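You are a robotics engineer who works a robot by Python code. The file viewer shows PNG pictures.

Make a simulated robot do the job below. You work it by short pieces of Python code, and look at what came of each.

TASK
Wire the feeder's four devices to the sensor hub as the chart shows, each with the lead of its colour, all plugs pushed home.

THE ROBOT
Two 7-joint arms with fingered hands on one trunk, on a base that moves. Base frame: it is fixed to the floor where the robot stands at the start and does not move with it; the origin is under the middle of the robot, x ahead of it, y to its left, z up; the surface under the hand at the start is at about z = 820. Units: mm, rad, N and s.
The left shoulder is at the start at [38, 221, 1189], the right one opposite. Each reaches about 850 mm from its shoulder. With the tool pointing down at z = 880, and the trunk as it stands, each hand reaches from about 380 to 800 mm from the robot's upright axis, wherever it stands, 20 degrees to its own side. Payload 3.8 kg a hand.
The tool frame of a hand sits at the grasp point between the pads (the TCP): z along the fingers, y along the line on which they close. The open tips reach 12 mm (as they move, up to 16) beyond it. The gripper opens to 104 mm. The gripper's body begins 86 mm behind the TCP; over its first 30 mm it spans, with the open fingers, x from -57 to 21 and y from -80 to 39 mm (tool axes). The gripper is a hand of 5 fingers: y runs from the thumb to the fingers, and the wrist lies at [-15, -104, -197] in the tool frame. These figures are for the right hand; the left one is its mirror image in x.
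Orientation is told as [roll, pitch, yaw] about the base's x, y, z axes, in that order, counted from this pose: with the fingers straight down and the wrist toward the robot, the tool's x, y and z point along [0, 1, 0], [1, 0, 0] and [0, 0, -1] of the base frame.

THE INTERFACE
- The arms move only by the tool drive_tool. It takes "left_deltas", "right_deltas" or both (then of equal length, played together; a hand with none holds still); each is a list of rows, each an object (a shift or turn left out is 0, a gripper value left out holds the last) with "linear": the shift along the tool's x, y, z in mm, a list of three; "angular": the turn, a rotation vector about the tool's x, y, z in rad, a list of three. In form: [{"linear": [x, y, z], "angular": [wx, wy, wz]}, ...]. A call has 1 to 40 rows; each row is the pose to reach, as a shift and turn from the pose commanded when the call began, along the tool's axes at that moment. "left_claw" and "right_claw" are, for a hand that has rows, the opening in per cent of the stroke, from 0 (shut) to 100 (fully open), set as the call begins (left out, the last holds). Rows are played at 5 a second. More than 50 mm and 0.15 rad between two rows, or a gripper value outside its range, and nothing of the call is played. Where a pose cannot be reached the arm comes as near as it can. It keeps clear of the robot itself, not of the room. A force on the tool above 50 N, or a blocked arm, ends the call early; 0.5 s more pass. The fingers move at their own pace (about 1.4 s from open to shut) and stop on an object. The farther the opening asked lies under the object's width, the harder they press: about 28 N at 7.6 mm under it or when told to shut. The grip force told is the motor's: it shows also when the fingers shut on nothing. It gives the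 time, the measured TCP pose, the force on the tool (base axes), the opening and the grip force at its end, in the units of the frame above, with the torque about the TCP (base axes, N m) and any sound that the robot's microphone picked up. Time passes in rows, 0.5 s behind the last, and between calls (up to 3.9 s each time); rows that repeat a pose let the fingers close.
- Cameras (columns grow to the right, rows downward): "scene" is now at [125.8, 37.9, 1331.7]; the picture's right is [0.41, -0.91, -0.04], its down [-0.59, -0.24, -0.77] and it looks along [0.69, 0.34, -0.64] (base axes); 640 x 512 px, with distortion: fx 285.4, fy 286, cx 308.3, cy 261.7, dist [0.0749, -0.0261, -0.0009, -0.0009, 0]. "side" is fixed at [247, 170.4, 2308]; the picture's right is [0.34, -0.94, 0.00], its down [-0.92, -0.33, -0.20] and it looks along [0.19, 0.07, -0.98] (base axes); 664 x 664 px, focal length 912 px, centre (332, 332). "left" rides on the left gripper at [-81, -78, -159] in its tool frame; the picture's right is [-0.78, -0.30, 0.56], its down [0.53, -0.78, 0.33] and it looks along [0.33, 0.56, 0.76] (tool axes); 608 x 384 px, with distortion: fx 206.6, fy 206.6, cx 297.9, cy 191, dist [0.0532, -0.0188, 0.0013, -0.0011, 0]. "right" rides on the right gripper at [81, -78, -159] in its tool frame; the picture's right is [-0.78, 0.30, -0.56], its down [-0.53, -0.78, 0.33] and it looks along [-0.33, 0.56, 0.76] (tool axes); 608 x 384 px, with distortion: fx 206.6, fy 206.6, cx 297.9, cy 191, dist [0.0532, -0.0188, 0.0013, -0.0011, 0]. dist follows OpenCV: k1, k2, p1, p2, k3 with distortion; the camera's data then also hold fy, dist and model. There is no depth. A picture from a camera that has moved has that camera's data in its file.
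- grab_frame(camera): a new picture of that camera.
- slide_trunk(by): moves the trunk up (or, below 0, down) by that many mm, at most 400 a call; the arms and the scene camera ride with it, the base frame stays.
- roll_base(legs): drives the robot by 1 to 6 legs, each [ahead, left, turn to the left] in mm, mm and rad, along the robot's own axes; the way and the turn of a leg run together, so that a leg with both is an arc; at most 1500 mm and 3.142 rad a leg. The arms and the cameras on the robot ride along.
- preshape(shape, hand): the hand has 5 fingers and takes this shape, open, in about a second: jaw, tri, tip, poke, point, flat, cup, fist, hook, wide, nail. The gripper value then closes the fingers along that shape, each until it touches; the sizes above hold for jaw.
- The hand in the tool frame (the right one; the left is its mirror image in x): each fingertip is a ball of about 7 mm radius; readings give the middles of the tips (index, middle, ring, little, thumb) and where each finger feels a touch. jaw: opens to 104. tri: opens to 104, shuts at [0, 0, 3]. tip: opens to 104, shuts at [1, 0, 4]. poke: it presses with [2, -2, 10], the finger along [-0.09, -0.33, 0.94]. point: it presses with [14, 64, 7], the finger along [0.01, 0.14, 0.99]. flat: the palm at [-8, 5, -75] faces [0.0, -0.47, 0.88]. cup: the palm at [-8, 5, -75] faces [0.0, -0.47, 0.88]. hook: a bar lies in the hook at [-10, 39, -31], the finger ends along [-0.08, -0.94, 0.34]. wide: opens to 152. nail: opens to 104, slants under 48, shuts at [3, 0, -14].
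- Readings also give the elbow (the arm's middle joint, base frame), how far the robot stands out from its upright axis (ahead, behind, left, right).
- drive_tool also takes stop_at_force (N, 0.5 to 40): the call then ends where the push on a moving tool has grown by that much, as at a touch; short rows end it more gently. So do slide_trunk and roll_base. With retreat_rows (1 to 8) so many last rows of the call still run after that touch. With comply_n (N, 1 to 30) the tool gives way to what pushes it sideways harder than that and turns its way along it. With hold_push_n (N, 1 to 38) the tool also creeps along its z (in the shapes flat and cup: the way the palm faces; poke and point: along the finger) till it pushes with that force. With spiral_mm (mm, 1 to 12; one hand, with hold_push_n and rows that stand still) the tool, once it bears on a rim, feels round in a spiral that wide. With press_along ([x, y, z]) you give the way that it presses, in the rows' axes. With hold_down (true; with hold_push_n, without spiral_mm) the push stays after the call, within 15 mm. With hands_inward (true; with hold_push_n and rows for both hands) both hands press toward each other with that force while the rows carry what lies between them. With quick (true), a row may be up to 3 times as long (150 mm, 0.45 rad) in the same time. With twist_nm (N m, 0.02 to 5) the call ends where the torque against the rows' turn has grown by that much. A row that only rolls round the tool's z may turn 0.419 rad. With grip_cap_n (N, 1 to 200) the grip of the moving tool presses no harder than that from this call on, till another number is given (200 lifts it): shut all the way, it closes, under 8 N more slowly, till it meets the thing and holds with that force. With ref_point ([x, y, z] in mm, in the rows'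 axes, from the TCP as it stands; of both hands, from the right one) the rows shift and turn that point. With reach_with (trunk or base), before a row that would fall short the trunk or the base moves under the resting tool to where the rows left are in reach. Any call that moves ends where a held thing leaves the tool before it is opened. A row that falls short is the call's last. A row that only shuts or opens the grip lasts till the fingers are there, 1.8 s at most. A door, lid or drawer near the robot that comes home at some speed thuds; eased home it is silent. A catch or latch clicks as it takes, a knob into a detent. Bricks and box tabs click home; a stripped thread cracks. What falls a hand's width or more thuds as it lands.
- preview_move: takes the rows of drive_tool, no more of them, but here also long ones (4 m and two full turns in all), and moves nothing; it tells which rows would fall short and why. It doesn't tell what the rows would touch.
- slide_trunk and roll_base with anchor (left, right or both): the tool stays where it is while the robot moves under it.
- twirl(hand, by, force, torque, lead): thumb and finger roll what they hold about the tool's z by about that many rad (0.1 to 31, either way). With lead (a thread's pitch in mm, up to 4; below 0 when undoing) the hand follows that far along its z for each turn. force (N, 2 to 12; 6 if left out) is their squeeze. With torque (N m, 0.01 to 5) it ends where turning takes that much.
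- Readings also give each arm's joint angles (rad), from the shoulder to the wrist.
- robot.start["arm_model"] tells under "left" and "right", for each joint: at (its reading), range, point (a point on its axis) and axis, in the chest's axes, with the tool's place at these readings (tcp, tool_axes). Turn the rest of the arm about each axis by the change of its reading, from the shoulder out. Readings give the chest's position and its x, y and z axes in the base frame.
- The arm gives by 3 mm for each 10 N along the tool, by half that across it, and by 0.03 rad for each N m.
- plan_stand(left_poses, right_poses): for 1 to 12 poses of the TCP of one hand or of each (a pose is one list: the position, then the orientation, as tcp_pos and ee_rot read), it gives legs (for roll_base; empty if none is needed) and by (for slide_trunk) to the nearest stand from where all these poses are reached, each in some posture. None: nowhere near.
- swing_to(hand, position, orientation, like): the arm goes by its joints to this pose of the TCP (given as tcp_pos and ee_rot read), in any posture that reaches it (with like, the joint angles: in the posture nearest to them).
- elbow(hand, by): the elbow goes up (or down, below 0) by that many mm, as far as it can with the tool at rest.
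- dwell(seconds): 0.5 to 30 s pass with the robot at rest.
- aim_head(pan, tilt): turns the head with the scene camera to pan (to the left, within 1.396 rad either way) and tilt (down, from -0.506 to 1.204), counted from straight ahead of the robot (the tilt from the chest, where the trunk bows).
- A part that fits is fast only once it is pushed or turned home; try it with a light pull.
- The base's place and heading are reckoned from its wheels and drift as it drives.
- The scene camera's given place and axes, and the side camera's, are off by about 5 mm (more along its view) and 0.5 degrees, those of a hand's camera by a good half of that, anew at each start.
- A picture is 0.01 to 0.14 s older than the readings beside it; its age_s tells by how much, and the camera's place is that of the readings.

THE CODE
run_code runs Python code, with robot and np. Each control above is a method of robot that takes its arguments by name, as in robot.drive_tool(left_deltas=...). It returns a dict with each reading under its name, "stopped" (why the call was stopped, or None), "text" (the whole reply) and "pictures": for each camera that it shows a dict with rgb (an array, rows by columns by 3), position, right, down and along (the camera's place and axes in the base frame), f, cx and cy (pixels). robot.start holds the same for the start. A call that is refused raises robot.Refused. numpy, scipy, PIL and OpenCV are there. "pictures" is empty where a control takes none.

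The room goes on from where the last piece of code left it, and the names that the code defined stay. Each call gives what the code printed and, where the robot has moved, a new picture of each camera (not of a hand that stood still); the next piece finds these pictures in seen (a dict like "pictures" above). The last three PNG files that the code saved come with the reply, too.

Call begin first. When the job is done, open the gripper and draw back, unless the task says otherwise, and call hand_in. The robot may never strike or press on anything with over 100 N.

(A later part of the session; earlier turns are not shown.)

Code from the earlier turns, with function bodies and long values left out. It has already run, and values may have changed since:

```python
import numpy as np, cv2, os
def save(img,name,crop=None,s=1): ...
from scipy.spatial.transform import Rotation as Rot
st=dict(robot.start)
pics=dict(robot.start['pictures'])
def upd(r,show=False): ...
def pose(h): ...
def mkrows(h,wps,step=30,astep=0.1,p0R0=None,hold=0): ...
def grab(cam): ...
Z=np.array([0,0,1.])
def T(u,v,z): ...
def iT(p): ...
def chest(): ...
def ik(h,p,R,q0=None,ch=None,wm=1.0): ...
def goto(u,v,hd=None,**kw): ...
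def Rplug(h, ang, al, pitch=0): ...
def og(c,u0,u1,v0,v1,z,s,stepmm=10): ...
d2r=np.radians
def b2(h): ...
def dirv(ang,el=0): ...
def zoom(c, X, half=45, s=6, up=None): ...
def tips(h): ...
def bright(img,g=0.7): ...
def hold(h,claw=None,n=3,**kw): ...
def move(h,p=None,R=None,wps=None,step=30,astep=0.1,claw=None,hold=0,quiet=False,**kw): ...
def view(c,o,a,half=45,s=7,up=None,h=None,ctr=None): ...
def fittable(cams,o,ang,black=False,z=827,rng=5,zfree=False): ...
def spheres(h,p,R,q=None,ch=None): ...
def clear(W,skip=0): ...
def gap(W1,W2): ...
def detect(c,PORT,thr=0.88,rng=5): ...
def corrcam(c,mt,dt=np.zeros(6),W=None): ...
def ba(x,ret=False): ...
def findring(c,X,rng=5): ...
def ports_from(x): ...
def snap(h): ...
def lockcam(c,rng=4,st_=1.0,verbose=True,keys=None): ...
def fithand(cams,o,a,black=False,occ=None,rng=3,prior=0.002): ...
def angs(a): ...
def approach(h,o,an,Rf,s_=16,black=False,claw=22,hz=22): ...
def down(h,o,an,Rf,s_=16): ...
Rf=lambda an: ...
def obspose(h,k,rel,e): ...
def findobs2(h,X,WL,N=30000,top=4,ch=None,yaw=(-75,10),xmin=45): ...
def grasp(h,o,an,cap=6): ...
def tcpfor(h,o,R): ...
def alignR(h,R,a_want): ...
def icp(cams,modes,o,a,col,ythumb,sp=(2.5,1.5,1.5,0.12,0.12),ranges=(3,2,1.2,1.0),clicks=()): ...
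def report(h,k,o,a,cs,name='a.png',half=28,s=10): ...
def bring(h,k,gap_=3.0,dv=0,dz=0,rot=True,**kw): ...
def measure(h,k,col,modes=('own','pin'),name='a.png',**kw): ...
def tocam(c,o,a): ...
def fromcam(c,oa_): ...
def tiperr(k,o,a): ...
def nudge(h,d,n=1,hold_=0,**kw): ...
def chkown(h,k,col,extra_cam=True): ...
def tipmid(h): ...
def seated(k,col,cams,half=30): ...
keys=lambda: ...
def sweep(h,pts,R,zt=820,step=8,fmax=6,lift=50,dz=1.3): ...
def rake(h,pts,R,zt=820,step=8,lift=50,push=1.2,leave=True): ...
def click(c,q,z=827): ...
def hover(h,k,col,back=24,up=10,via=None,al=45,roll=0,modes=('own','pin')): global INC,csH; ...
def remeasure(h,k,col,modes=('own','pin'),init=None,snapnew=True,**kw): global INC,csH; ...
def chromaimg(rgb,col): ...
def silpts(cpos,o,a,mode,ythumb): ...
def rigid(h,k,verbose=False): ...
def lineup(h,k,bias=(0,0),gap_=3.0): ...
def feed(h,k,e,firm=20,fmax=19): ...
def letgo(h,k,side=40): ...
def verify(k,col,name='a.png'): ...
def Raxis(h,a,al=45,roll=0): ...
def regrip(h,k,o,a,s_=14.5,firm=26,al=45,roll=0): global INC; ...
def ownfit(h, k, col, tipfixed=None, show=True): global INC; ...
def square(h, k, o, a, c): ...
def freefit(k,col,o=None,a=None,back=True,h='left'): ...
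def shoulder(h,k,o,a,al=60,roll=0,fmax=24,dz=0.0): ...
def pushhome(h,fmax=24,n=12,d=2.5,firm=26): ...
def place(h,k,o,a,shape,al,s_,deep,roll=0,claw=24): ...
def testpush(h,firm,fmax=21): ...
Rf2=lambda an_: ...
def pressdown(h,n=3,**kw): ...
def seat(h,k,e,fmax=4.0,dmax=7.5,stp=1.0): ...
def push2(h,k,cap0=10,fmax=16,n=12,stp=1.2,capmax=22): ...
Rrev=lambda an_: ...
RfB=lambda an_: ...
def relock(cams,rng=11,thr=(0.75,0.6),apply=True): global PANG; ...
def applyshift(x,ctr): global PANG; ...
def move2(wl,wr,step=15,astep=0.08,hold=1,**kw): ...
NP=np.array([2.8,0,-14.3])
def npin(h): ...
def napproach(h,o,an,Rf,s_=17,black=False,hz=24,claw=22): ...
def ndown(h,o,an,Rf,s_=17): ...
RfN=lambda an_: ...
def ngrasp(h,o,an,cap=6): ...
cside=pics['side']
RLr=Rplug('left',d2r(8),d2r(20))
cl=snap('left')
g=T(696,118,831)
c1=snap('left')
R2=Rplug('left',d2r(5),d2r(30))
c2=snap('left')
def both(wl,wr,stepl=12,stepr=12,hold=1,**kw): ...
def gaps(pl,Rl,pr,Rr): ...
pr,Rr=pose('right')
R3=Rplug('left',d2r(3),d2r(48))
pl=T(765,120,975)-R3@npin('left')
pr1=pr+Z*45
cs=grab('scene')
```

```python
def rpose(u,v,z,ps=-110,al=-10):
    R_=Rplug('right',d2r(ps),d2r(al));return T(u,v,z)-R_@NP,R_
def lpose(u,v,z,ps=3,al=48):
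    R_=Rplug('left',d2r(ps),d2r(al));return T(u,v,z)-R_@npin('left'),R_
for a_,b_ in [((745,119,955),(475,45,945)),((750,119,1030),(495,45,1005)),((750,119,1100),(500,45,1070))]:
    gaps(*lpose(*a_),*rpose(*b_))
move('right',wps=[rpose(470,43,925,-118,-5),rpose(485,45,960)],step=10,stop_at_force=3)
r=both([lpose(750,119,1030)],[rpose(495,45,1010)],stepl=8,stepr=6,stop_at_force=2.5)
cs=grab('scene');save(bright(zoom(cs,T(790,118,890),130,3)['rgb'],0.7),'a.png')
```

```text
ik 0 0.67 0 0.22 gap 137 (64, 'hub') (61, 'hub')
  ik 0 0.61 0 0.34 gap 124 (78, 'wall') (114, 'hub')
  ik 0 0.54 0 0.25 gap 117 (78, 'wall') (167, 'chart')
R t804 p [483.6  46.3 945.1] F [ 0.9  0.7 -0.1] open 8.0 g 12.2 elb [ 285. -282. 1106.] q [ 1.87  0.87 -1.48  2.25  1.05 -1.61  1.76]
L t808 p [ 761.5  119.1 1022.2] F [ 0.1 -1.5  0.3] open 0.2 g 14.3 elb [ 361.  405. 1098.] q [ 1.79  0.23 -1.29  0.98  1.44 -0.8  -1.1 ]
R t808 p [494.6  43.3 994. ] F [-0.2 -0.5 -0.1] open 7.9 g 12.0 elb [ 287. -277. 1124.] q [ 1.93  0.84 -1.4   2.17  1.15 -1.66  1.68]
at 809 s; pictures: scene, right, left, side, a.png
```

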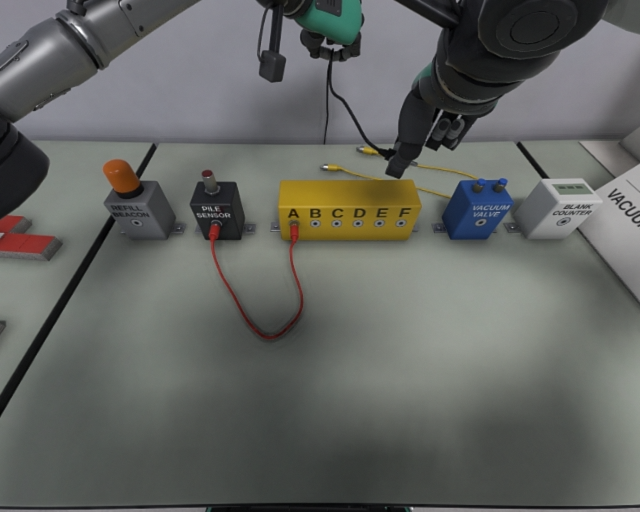

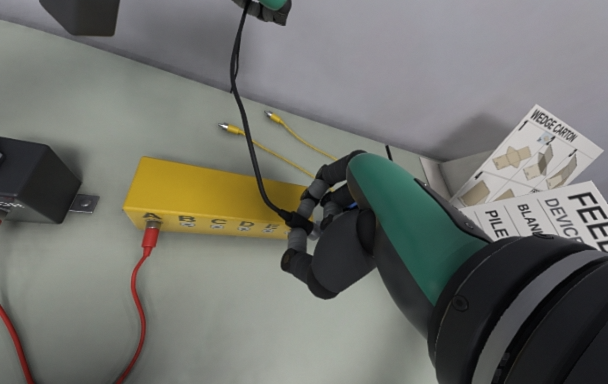

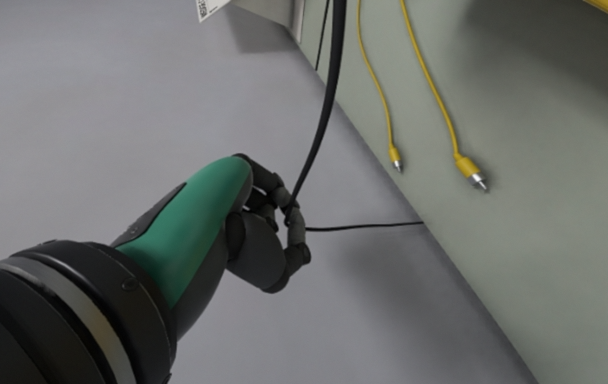

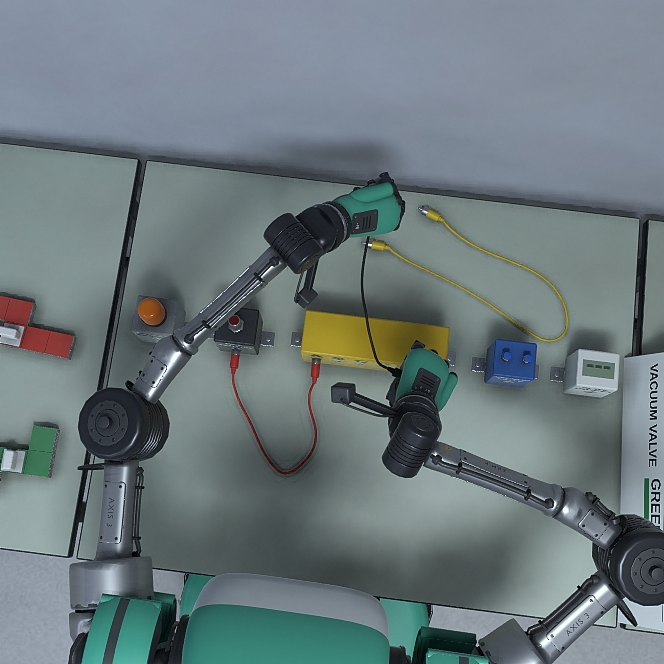

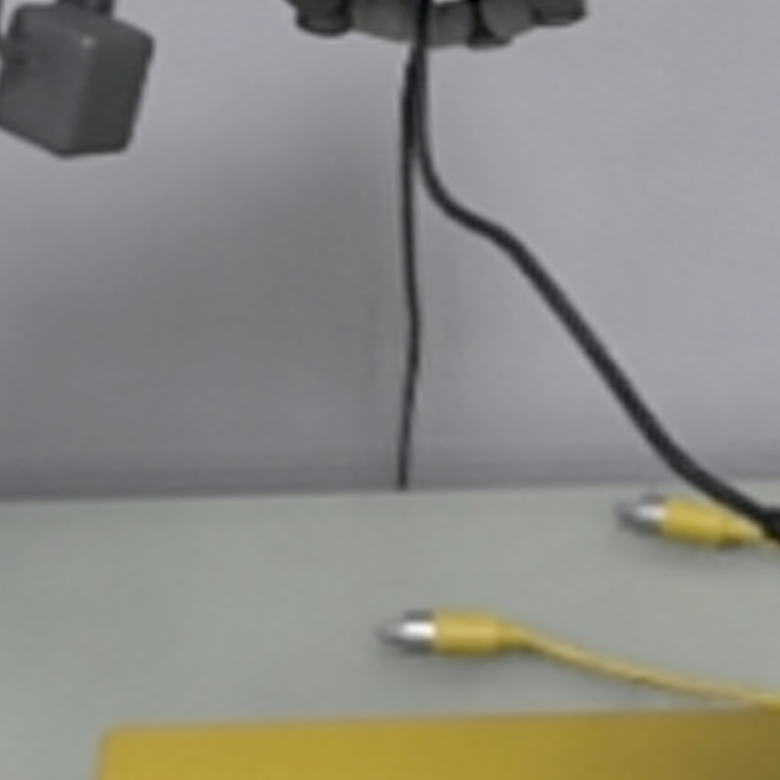

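```python
r=both([lpose(755,119,1100)],[rpose(503,45,1078)],stepl=6,stepr=6,stop_at_force=2.5)
cs=grab('scene');cl=snap('left');save(np.hstack([bright(zoom(c_,T(830,118,850),90,4)['rgb'],0.7) for c_ in (cs,cl)]),'a.png')
```

```text
L t812 p [ 768.   119.9 1092.5] F [-0.7 -0.9 -0.1] open 0.2 g 13.5 elb [ 358.  378. 1133.] q [ 1.89  0.14 -1.21  0.79  1.5  -0.91 -1.2 ]
R t812 p [ 502.5   45.4 1063.9] F [ 0.4  0.2 -0.2] open 7.9 g 12.1 elb [ 291. -260. 1151.] q [ 2.03  0.78 -1.31  2.04  1.26 -1.74  1.59]
at 812 s; pictures: scene, right, left, side, a.png
```

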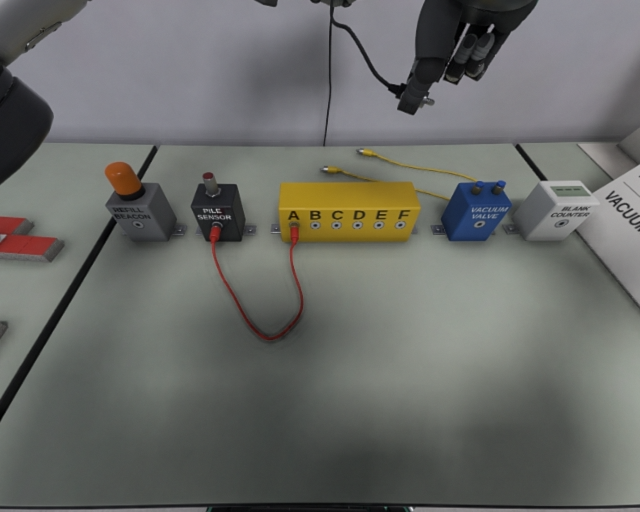

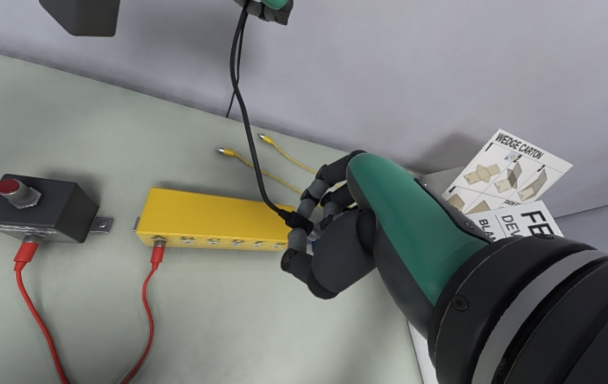

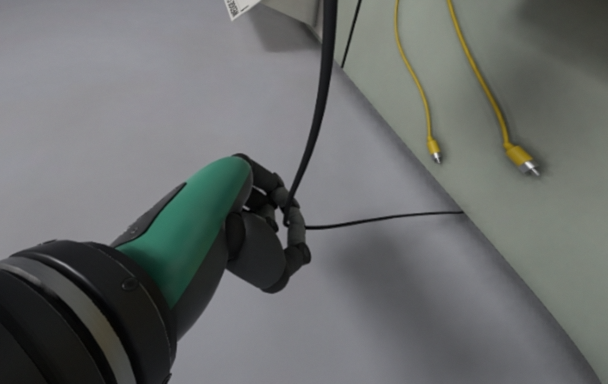

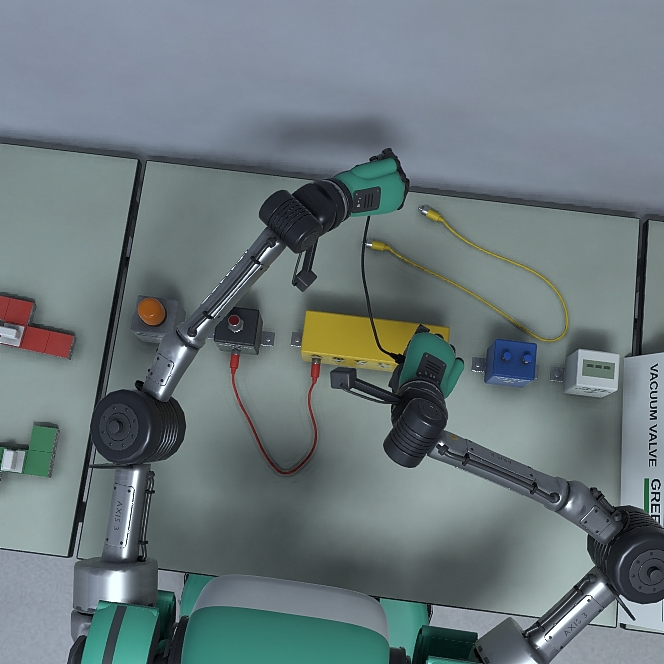

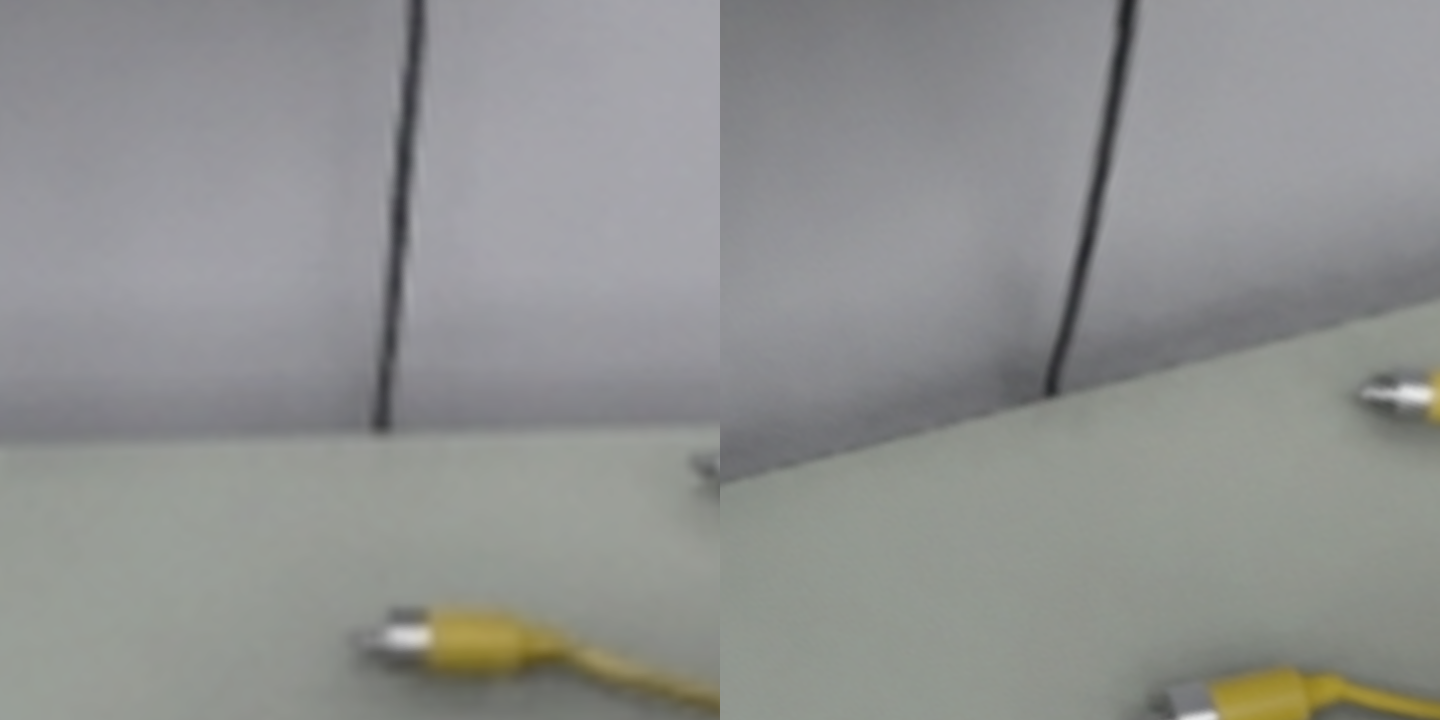

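```python
gaps(*lpose(755,119,1180,3,55),*rpose(510,40,1150,-100,-20))
r=both([lpose(755,119,1180,3,55)],[rpose(510,40,1150,-100,-20)],stepl=5,stepr=5,stop_at_force=2.5)
cs=grab('scene');cl=snap('left');save(np.hstack([bright(zoom(c_,T(830,118,860),90,4)['rgb'],0.7) for c_ in (cs,cl)]),'a.png')
```

```text
ik 0 0.49 0 0.45 gap 133 (81, 'wall') (161, 'chart')
L t816 p [ 769.8  119.6 1175.8] F [ 0.1 -0.   0. ] open 0.2 g 14.2 elb [ 350.  367. 1170.] q [ 1.99  0.09 -1.18  0.72  1.48 -0.92 -1.26]
R t816 p [ 511.6   40.6 1137.2] F [ 0.8  1.2 -1.1] open 7.7 g 12.3 elb [ 273. -282. 1153.] q [ 2.    0.86 -1.15  1.96  1.39 -1.59  1.38]
at 817 s; pictures: scene, right, left, side, a.png
```

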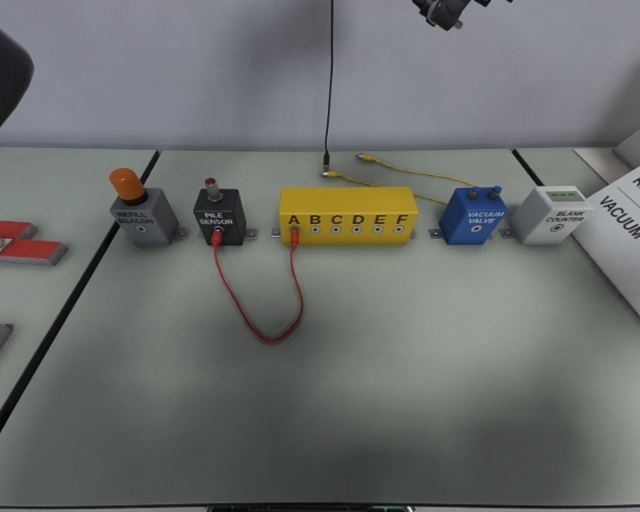

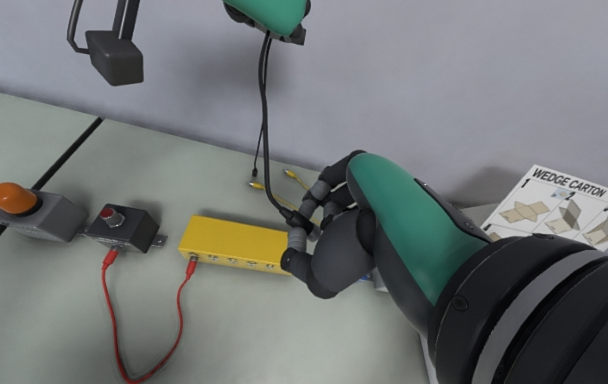

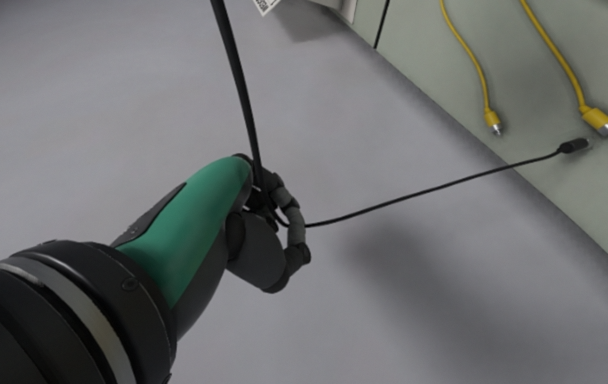

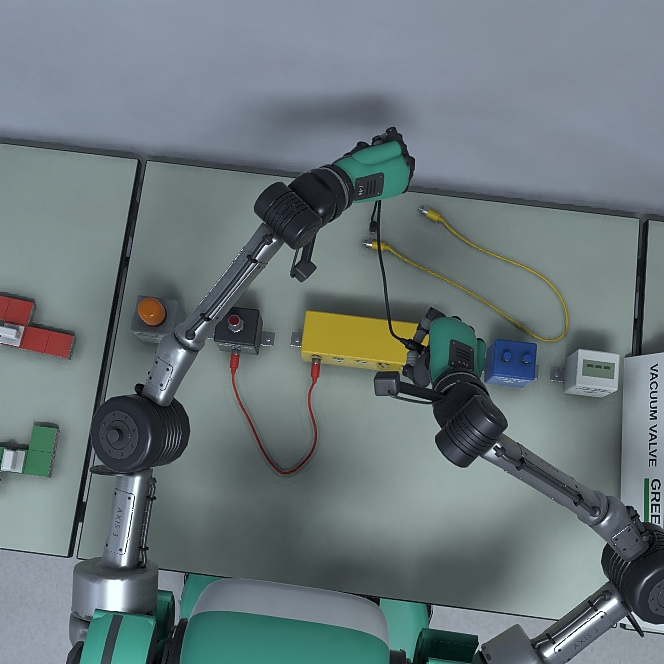

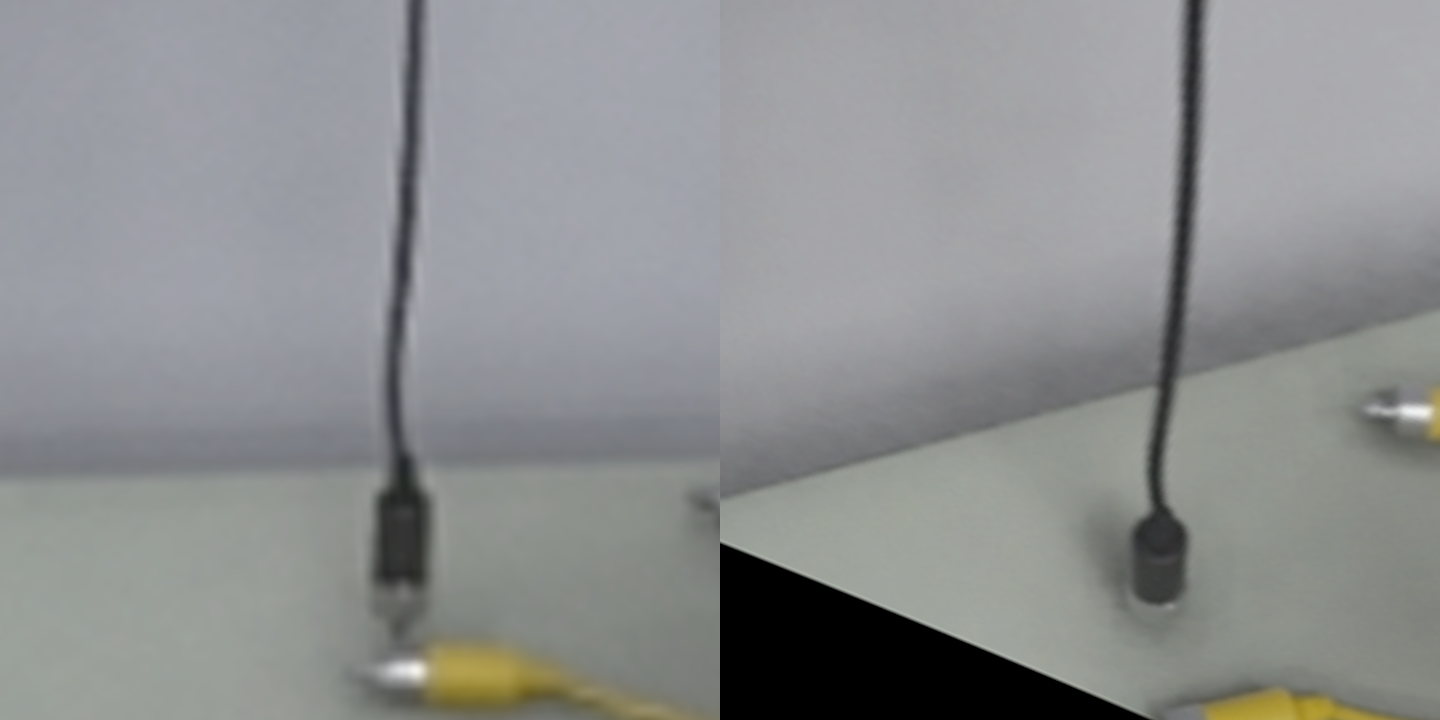

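```python
gaps(*lpose(720,110,1295,3,60),*rpose(500,20,1235,-85,-25))
r=both([lpose(720,110,1295,3,60)],[rpose(500,20,1235,-85,-25)],stepl=12,stepr=12)
goto(-240,138)
cs=grab('scene')
```

```text
ik 0 0.43 0 0.48 gap 134 (121, 'wall') (167, 'chart')
L t824 p [ 732.5  109.7 1290.2] F [-0.4  0.2 -1.2] open 0.2 g 14.0 elb [ 332.  349. 1223.] q [ 2.17  0.04 -1.1   0.66  1.44 -1.01 -1.24]
R t824 p [ 500.5   23.8 1219.8] F [-0.  -0.2 -0.9] open 7.9 g 11.5 elb [ 270. -279. 1166.] q [ 2.04  0.85 -0.98  1.73  1.63 -1.6   1.02]
  > right_touch: [[3.6, 5.8, -14.4], -, -, -, [2.4, -8.5, -15.0]]
  > stops so far: 1
base [-240.42  141.08    0.  ] 0.238
at 828 s; pictures: scene, right, left, side
```

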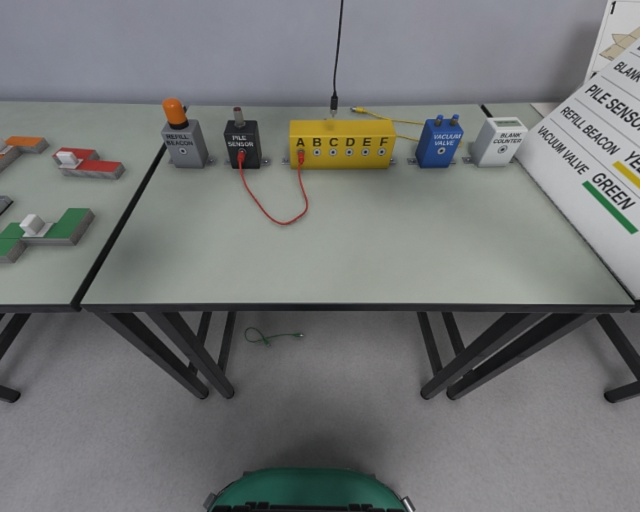

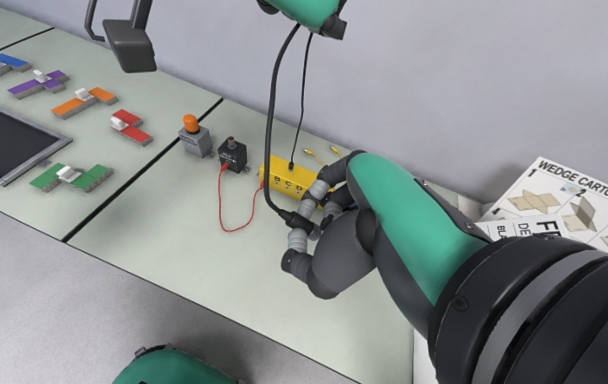

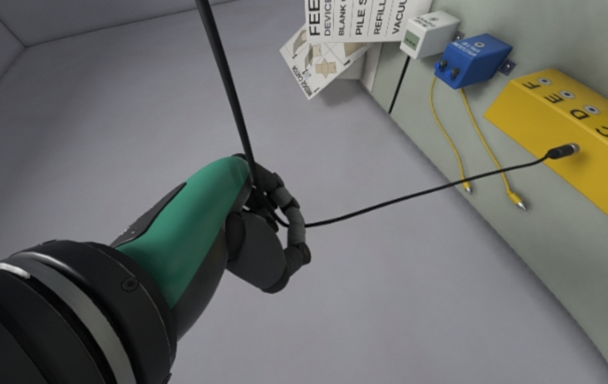

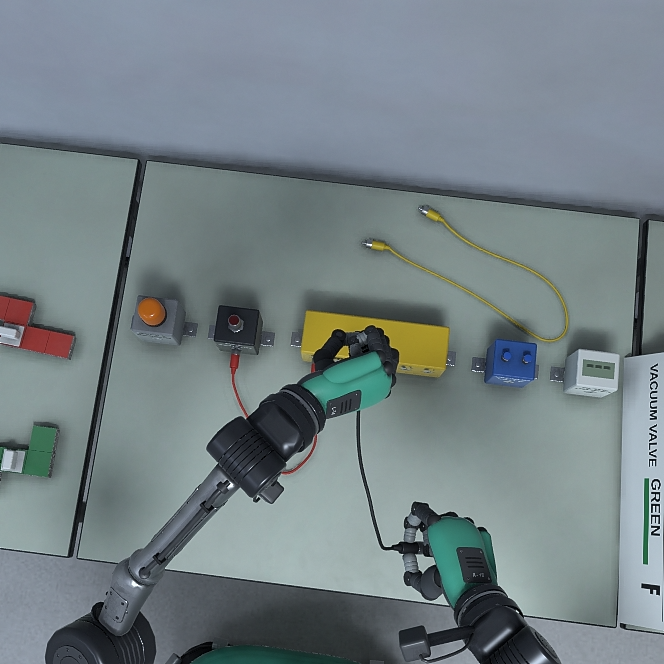

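```python
cp,cR=chest();ch=(cp+T(10,-181,0),cR)
pl,Rl=pose('left');pr,Rr=pose('right');print(iT(pl+Rl@npin('left')),iT(pr+Rr@NP))
seq=[((490,-68,1300,3,60),(270,-155,1235,-85,-25)),
((455,30,1240,15,50),(330,-170,1170,-65,-15)),
((440,70,1185,30,40),(370,-170,1100,-50,-10)),
((380,50,1100,45,30),(400,-180,1020,-35,0)),
((300,10,980,65,20),(425,-190,920,-15,0)),
((225,-35,850,80,10),(440,-200,835,-5,0))]
ql=np.array(st['left_joint angles']);qr=np.array(st['right_joint angles'])
for a_,b_ in seq:
    pl,Rl=lpose(*a_);pr,Rr=rpose(*b_)
    ql,e1,_,m1=ik('left',pl,Rl,ql,ch,wm=0.1);qr,e2,_,m2=ik('right',pr,Rr,qr,ch,wm=0.1);Wl=spheres('left',pl,Rl,ql,ch);Wr=spheres('right',pr,Rr,qr,ch)
    print(round(e1),round(m1,2),ql.round(1),round(e2),round(m2,2),qr.round(1),'gap',gap(Wl,Wr),clear(Wl,9),clear(Wr,9),'d',round(np.linalg.norm(np.array(a_[:3])-b_[:3])))
```

```text
[ 482.17  114.05 1293.84] [ 262.53   24.1  1233.43]
0 0.42 [ 2.2  0.  -1.1  0.6  1.4 -1.  -1.3] 0 0.45 [ 2.1  0.9 -1.1  1.7  1.7 -1.6  1. ] gap 134 (332, 'table') (113, 'chart') d 245
0 0.8 [ 2.   0.4 -1.1  1.2  1.3 -1.2 -0.8] 0 0.55 [ 2.   0.8 -1.2  1.5  1.7 -1.5  0.5] gap 150 (292, 'table') (91, 'chart') d 246
0 0.73 [ 2.   0.5 -1.2  1.3  1.2 -1.3 -0.5] 0 0.63 [ 1.9  0.8 -1.2  1.4  1.7 -1.4  0.1] gap 171 (282, 'table') (71, 'chart') d 264
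0 0.65 [ 2.   0.6 -1.3  1.7  1.2 -1.4  0.1] 0 0.7 [ 1.7  0.7 -1.2  1.3  1.7 -1.3 -0.3] gap 152 (249, 'hub') (56, 'chart') d 244
0 0.54 [ 1.9  0.6 -1.6  2.   1.  -1.5  0.8] 0 0.67 [ 1.6  0.6 -1.2  1.   1.8 -1.3 -0.9] gap 157 (180, 'table') (50, 'chart') d 243
0 0.41 [ 1.8  0.5 -1.7  2.1  0.8 -1.5  1.5] 0 0.52 [ 1.5  0.4 -1.1  0.6  1.7 -1.4 -1.4] gap 113 (49, 'table') (28, 'valve') d 271
at 828 s; pictures: none, as the robot has not moved
```

```python
def sync(seq,step=20,astep=0.09,hold=1,**kw):
    P0={h_:pose(h_) for h_ in ('left','right')};cur=dict(P0);rows={'left':[],'right':[]}
    for pl_,pr_ in seq:
        tg={'left':pl_,'right':pr_};n=1
        for h_ in tg: n=max(n,int(np.ceil(np.linalg.norm(tg[h_][0]-cur[h_][0])/step)),int(np.ceil(Rot.from_matrix(cur[h_][1].T@tg[h_][1]).magnitude()/astep)))
        for h_ in tg:
            p0,R0=P0[h_];pa,Ra=cur[h_];w=Rot.from_matrix(Ra.T@tg[h_][1]).as_rotvec()
            for i in range(1,n+1):
                p_=pa+(tg[h_][0]-pa)*i/n;R_=Ra@Rot.from_rotvec(w*i/n).as_matrix()
                rows[h_].append(dict(linear=(R0.T@(p_-p0)).tolist(),angular=Rot.from_matrix(R0.T@R_).as_rotvec().tolist()))
        cur=tg
    for h_ in rows: rows[h_]+=[rows[h_][-1]]*hold
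    assert len(rows['left'])<=40,len(rows['left'])
    r=upd(robot.drive_tool(left_deltas=rows['left'],right_deltas=rows['right'],**kw))
    for l in r['text'].split('\n'):
        if 'out of reach' in l or 'heard' in l: print('  !',l)
    b2('left');b2('right');return r
goto(-230,-40)
r=sync([(lpose(*a_),rpose(*b_)) for a_,b_ in [seq[1],((425,65,1205,28,42),(365,-170,1115,-52,-10))]],step=14,hold=3)
```

```text
> right_touch: [[4.2, 6.0, -13.3], -, -, -, [3.3, -7.9, -15.3]]
  > stops so far: 1
base [-228.83  -38.1     0.  ] 0.242
L t838 p [ 435.3   72.7 1196.1] F [-0.3 -0.  -0.1] open 0.2 g 14.0 elb [  89.  312. 1179.] q [ 2.04  0.53 -1.2   1.38  1.26 -1.29 -0.48]
R t838 p [ 366.2 -170.8 1100.7] F [1.3 0.  0.7] open 7.8 g 12.7 elb [  80. -430. 1121.] q [ 1.8   0.73 -1.03  1.42  1.62 -1.47  0.12]
at 839 s; pictures: scene, right, left, side
```

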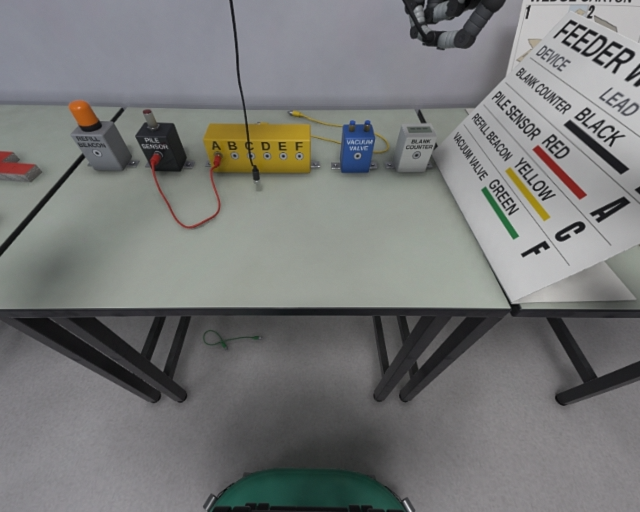

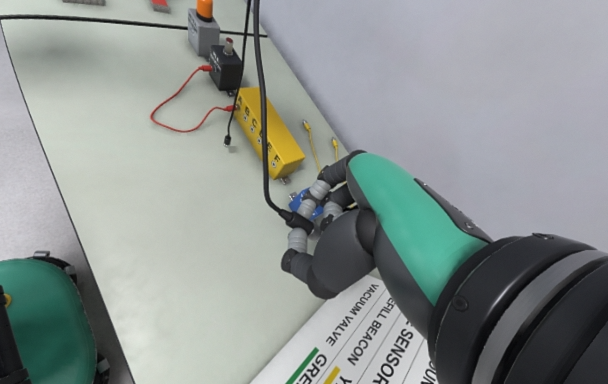

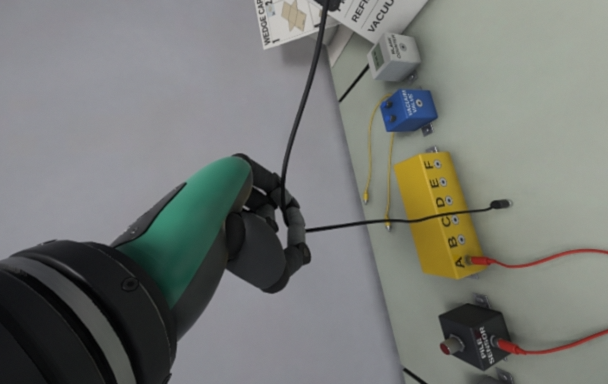

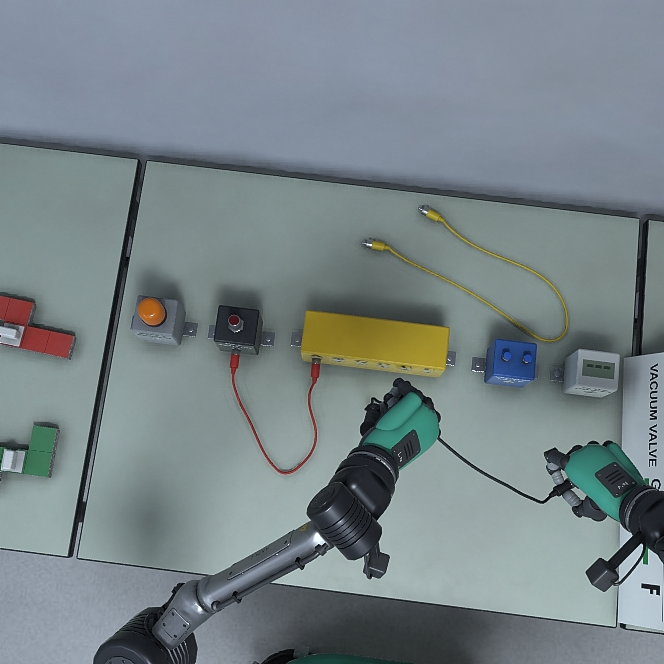

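```python
seq2=[((395,52,1165,38,36),(375,-175,1080,-45,-5)),((325,22,1115,52,28),(395,-185,1020,-33,0)),((265,-8,1025,66,20),(415,-190,945,-20,0)),((232,-28,925,75,14),(430,-195,880,-10,0)),((220,-38,852,80,10),(438,-198,840,-5,0))]
r=sync([(lpose(*a_),rpose(*b_)) for a_,b_ in seq2],step=14,hold=2)
print(st['right_touch'])
```

```text
L t851 p [219.5 -35.4 837.2] F [ 0.6 -1.2 -0.2] open 0.2 g 13.9 elb [ 108.  293. 1052.] q [ 1.62  0.47 -1.62  2.11  0.72 -1.62  1.4 ]
R t851 p [ 437.7 -199.1  824.5] F [ 0.3 -0.5  0.1] open 7.8 g 11.9 elb [ 120. -340. 1033.] q [ 1.5   0.39 -1.09  0.63  1.75 -1.41 -1.34]
[[3.7, 6.6, -14.1], None, None, None, [2.4, -8.2, -14.7]]
at 851 s; pictures: scene, right, left, side
```

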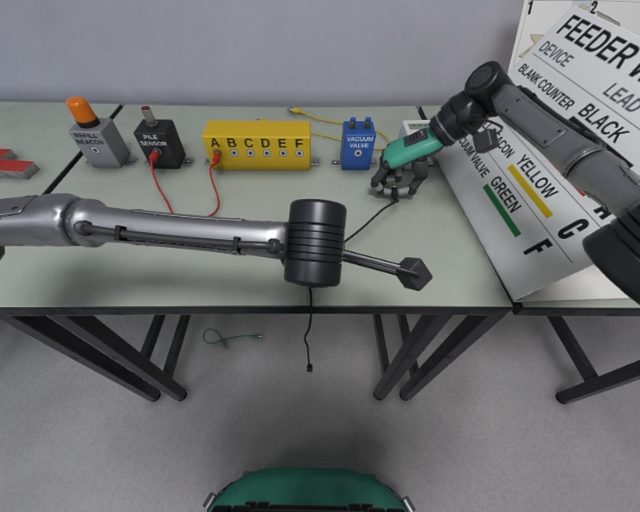

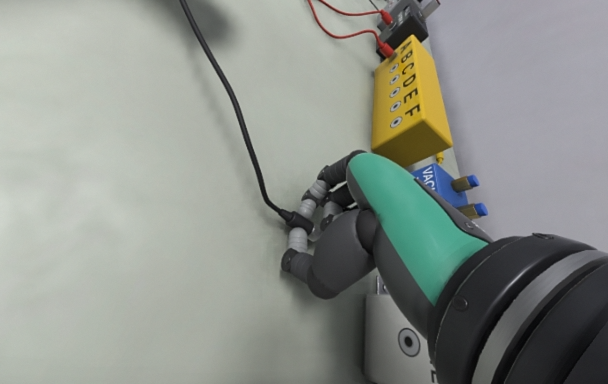

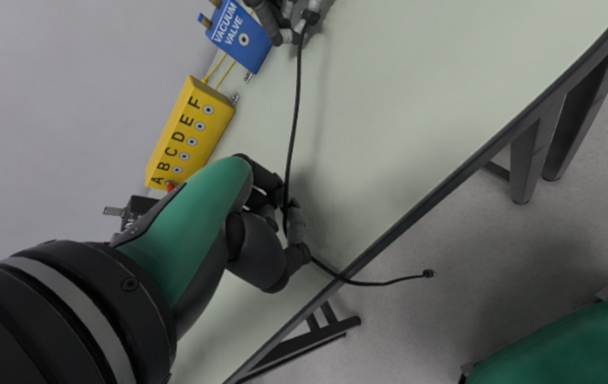

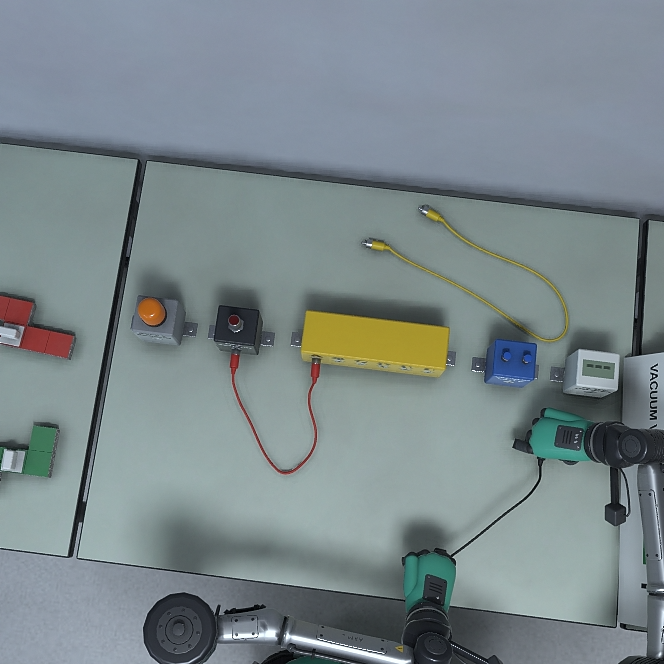

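```python
h='right'
pr,Rr=pose(h)
move(h,pr-Z*15,None,step=1.5,stop_at_force=2.0,quiet=True);b2(h);print([iT(t).round(1) for t in tips(h)[[0,4]]])
hold(h,0,1,grip_cap_n=5)
pr,Rr=pose(h);m=tips(h)[[0,4]].mean(0);ml=Rr.T@(m-pr)
wps=[]
for al in (10,20,30,38):
    R_=Rplug(h,d2r(-5),d2r(al));wps.append((m-R_@ml,R_))
move(h,wps=wps,step=3,astep=0.06,hold=1);print(st['right_touch'],[iT(t).round(1) for t in tips(h)[[0,4]]])
c=snap(h);cs=grab('scene');cl=snap('left')
o,an=fittable([c],m+dirv(d2r(-5))*17,d2r(-5),black=True,rng=3)
save(np.hstack([view(c_,o,dirv(an),h=h,half=36,s=7)['rgb'] for c_ in (c,cl)]),'a.png')
```

```text
STOPPED: stopped in row 10 (right hand): the force on the tool changed by as much as was asked; the commanded pose now lies on the row's line, as far along as the tool got
R t858 p [ 440.4 -198.3  814.3] F [-0.2 -0.7  0.6] open 7.9 g 12.7 elb [ 120. -336. 1028.] q [ 1.49  0.37 -1.09  0.59  1.75 -1.4  -1.36]
[array([ 437. , -188.3,  827.8]), array([ 436.1, -211.6,  828.2])]
R t862 p [ 447.  -199.3  819.8] F [-0.5  0.2  1.7] open 7.4 g 4.8 elb [  38. -450.  986.] q [ 1.21  0.81 -1.07  1.48  1.45 -0.73 -1.24]
[[1.4, 4.9, -12.6], None, None, None, [3.7, -7.9, -14.1]] [array([ 436.7, -189.7,  828.3]), array([ 433.8, -210.2,  829.1])]
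fit [ 448.5 -192.8  827. ] ang 7.0 score 0.62 shift [-5.09  5.67  4.2 ]
at 863 s; pictures: scene, right, side, a.png
```

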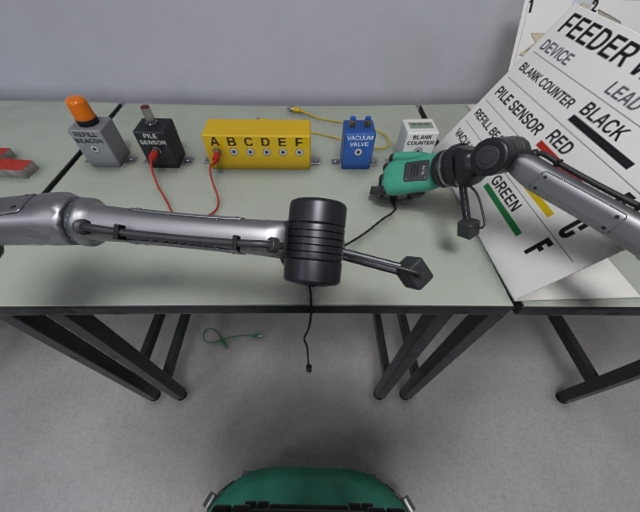

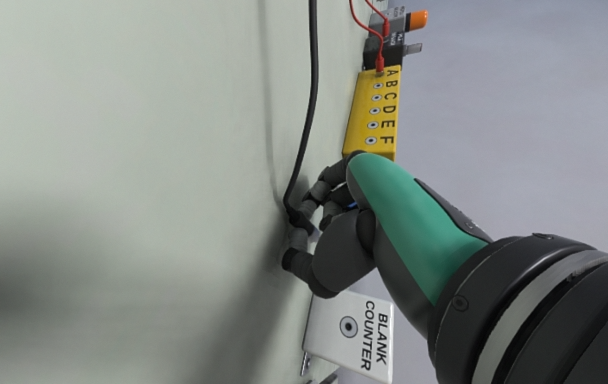

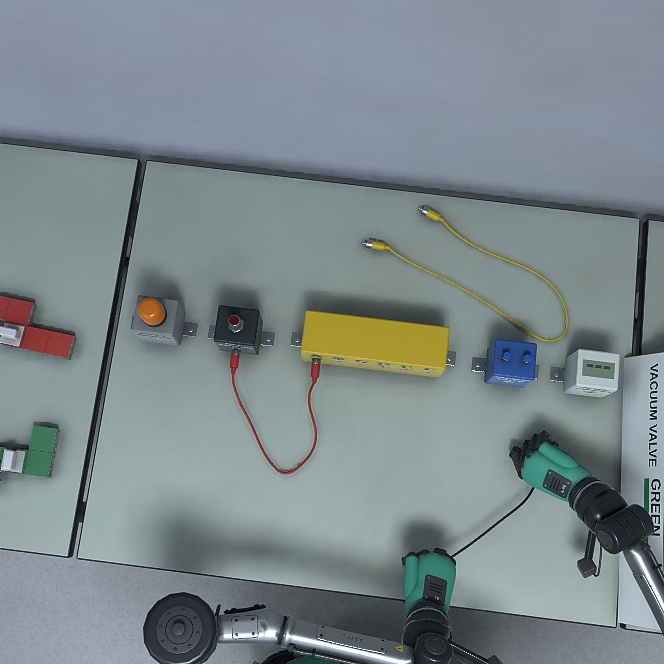

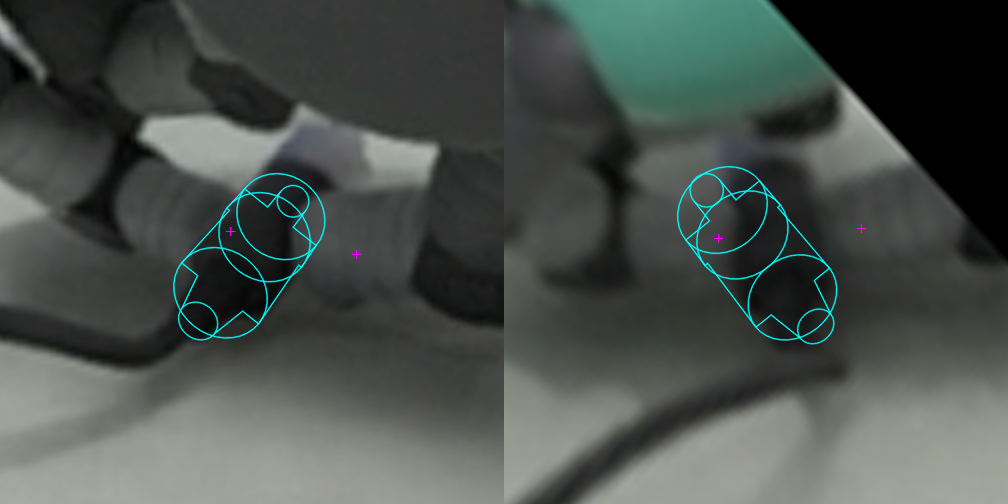

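```python
pl,Rl=lpose(222,-125,846,75,10);gaps(pl,Rl,*pose('right'))
move('left',pl,Rl,step=12)
Rk=Rplug(h,d2r(-15),d2r(38));m=tips(h)[[0,4]].mean(0);pr,Rr=pose(h);ml=Rr.T@(m-pr)
move(h,m-Rk@ml,Rk,step=3,astep=0.06,quiet=True)
hold(h,17,3)
move(h,pose(h)[0]-Z*4,None,step=1.0,stop_at_force=2.0,quiet=True);b2(h);print([iT(t).round(1) for t in tips(h)[[0,4]]])
c=snap(h);cl=snap('left');m=tips(h)[[0,4]].mean(0)
o,an=fittable([c,cl],m+dirv(d2r(-15))*18,d2r(-15),black=True,rng=4)
save(np.hstack([view(c_,o,dirv(an),h=h,half=36,s=7)['rgb'] for c_ in (c,cl)]),'a.png')
```

```text
ik 0 0.4 0 1.04 gap 84 (45, 'table') (24, 'chart')
L t865 p [ 224.5 -120.5  833. ] F [-0.8  1.1 -0.3] open 0.2 g 14.7 elb [ 125.  218. 1043.] q [ 1.6   0.2  -1.61  1.89  0.72 -1.6   1.35]
STOPPED: stopped in row 4 (right hand): the force on the tool changed by as much as was asked; the commanded pose now lies on the row's line, as far along as the tool got
R t870 p [ 446.8 -200.9  818.9] F [-0.6 -0.3  2.1] open 18.3 g 0.0 elb [  35. -449.  990.] q [ 1.2   0.82 -1.11  1.55  1.16 -0.7  -0.87]
[array([ 439.6, -183.8,  828.6]), array([ 430.6, -215.3,  828.9])]
fit [ 446.8 -193.8  827. ] ang 13.9 score 0.52 shift [-5.79  2.93 10.08]
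at 870 s; pictures: scene, right, left, side, a.png
```

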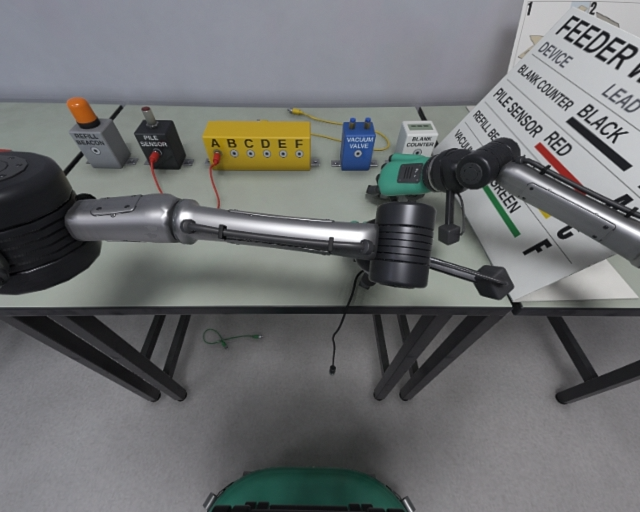

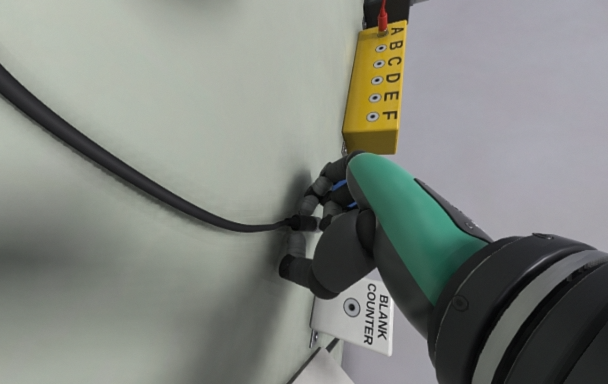

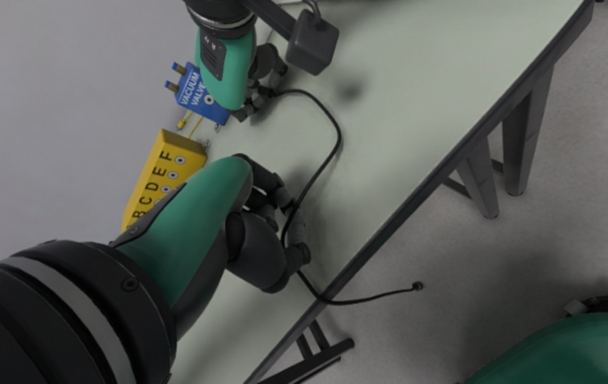

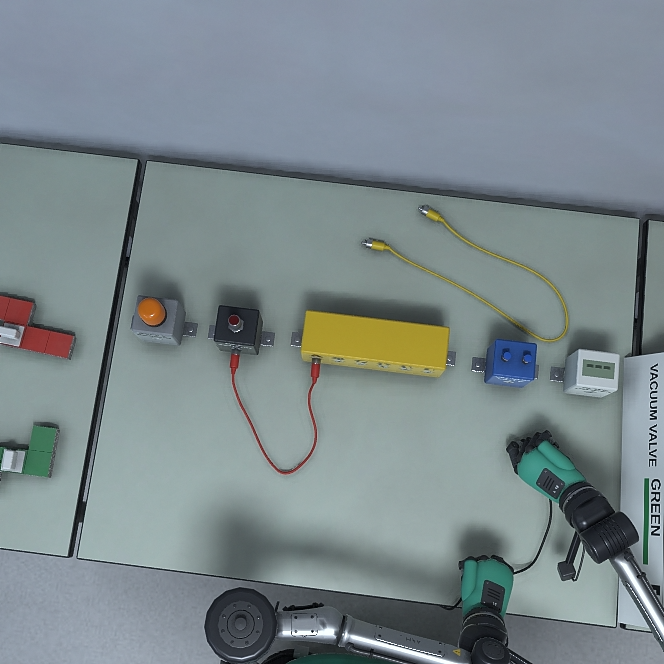

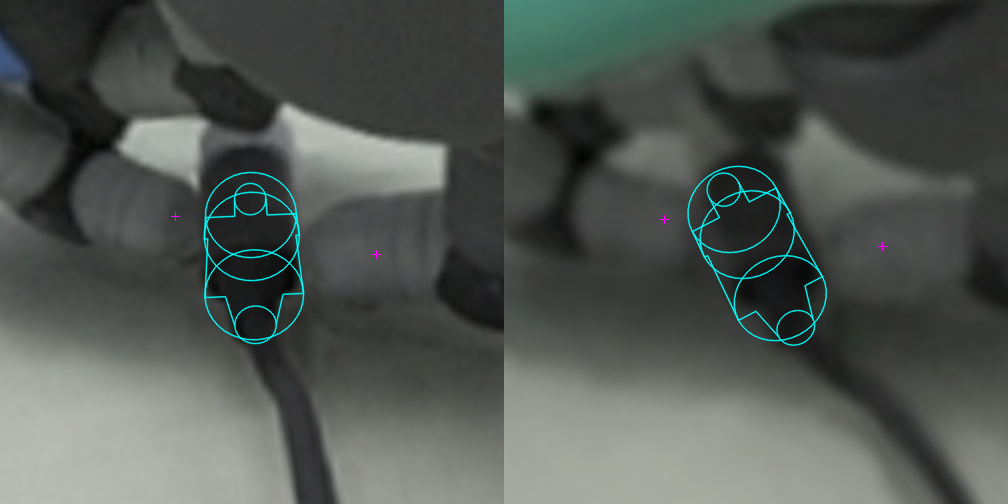

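```python
hold(h,30,4)
c0=snap(h)
p,R=pose(h);move(h,p+Z*22,None,step=6,hold=1,quiet=True)
c=snap(h);cl=snap('left')
o,an=fittable([c,cl],m+dirv(d2r(10))*18,d2r(10),black=True,rng=8)
save(np.hstack([view(c_,o,dirv(an),h=h,half=36,s=7)['rgb'] for c_ in (c0,c,cl)]),'a.png')
```

```text
fit [ 456.  -189.5  827. ] ang 43.0 score 0.43 shift [ 6.93 -0.68 11.51]
at 874 s; pictures: scene, right, side, a.png
```

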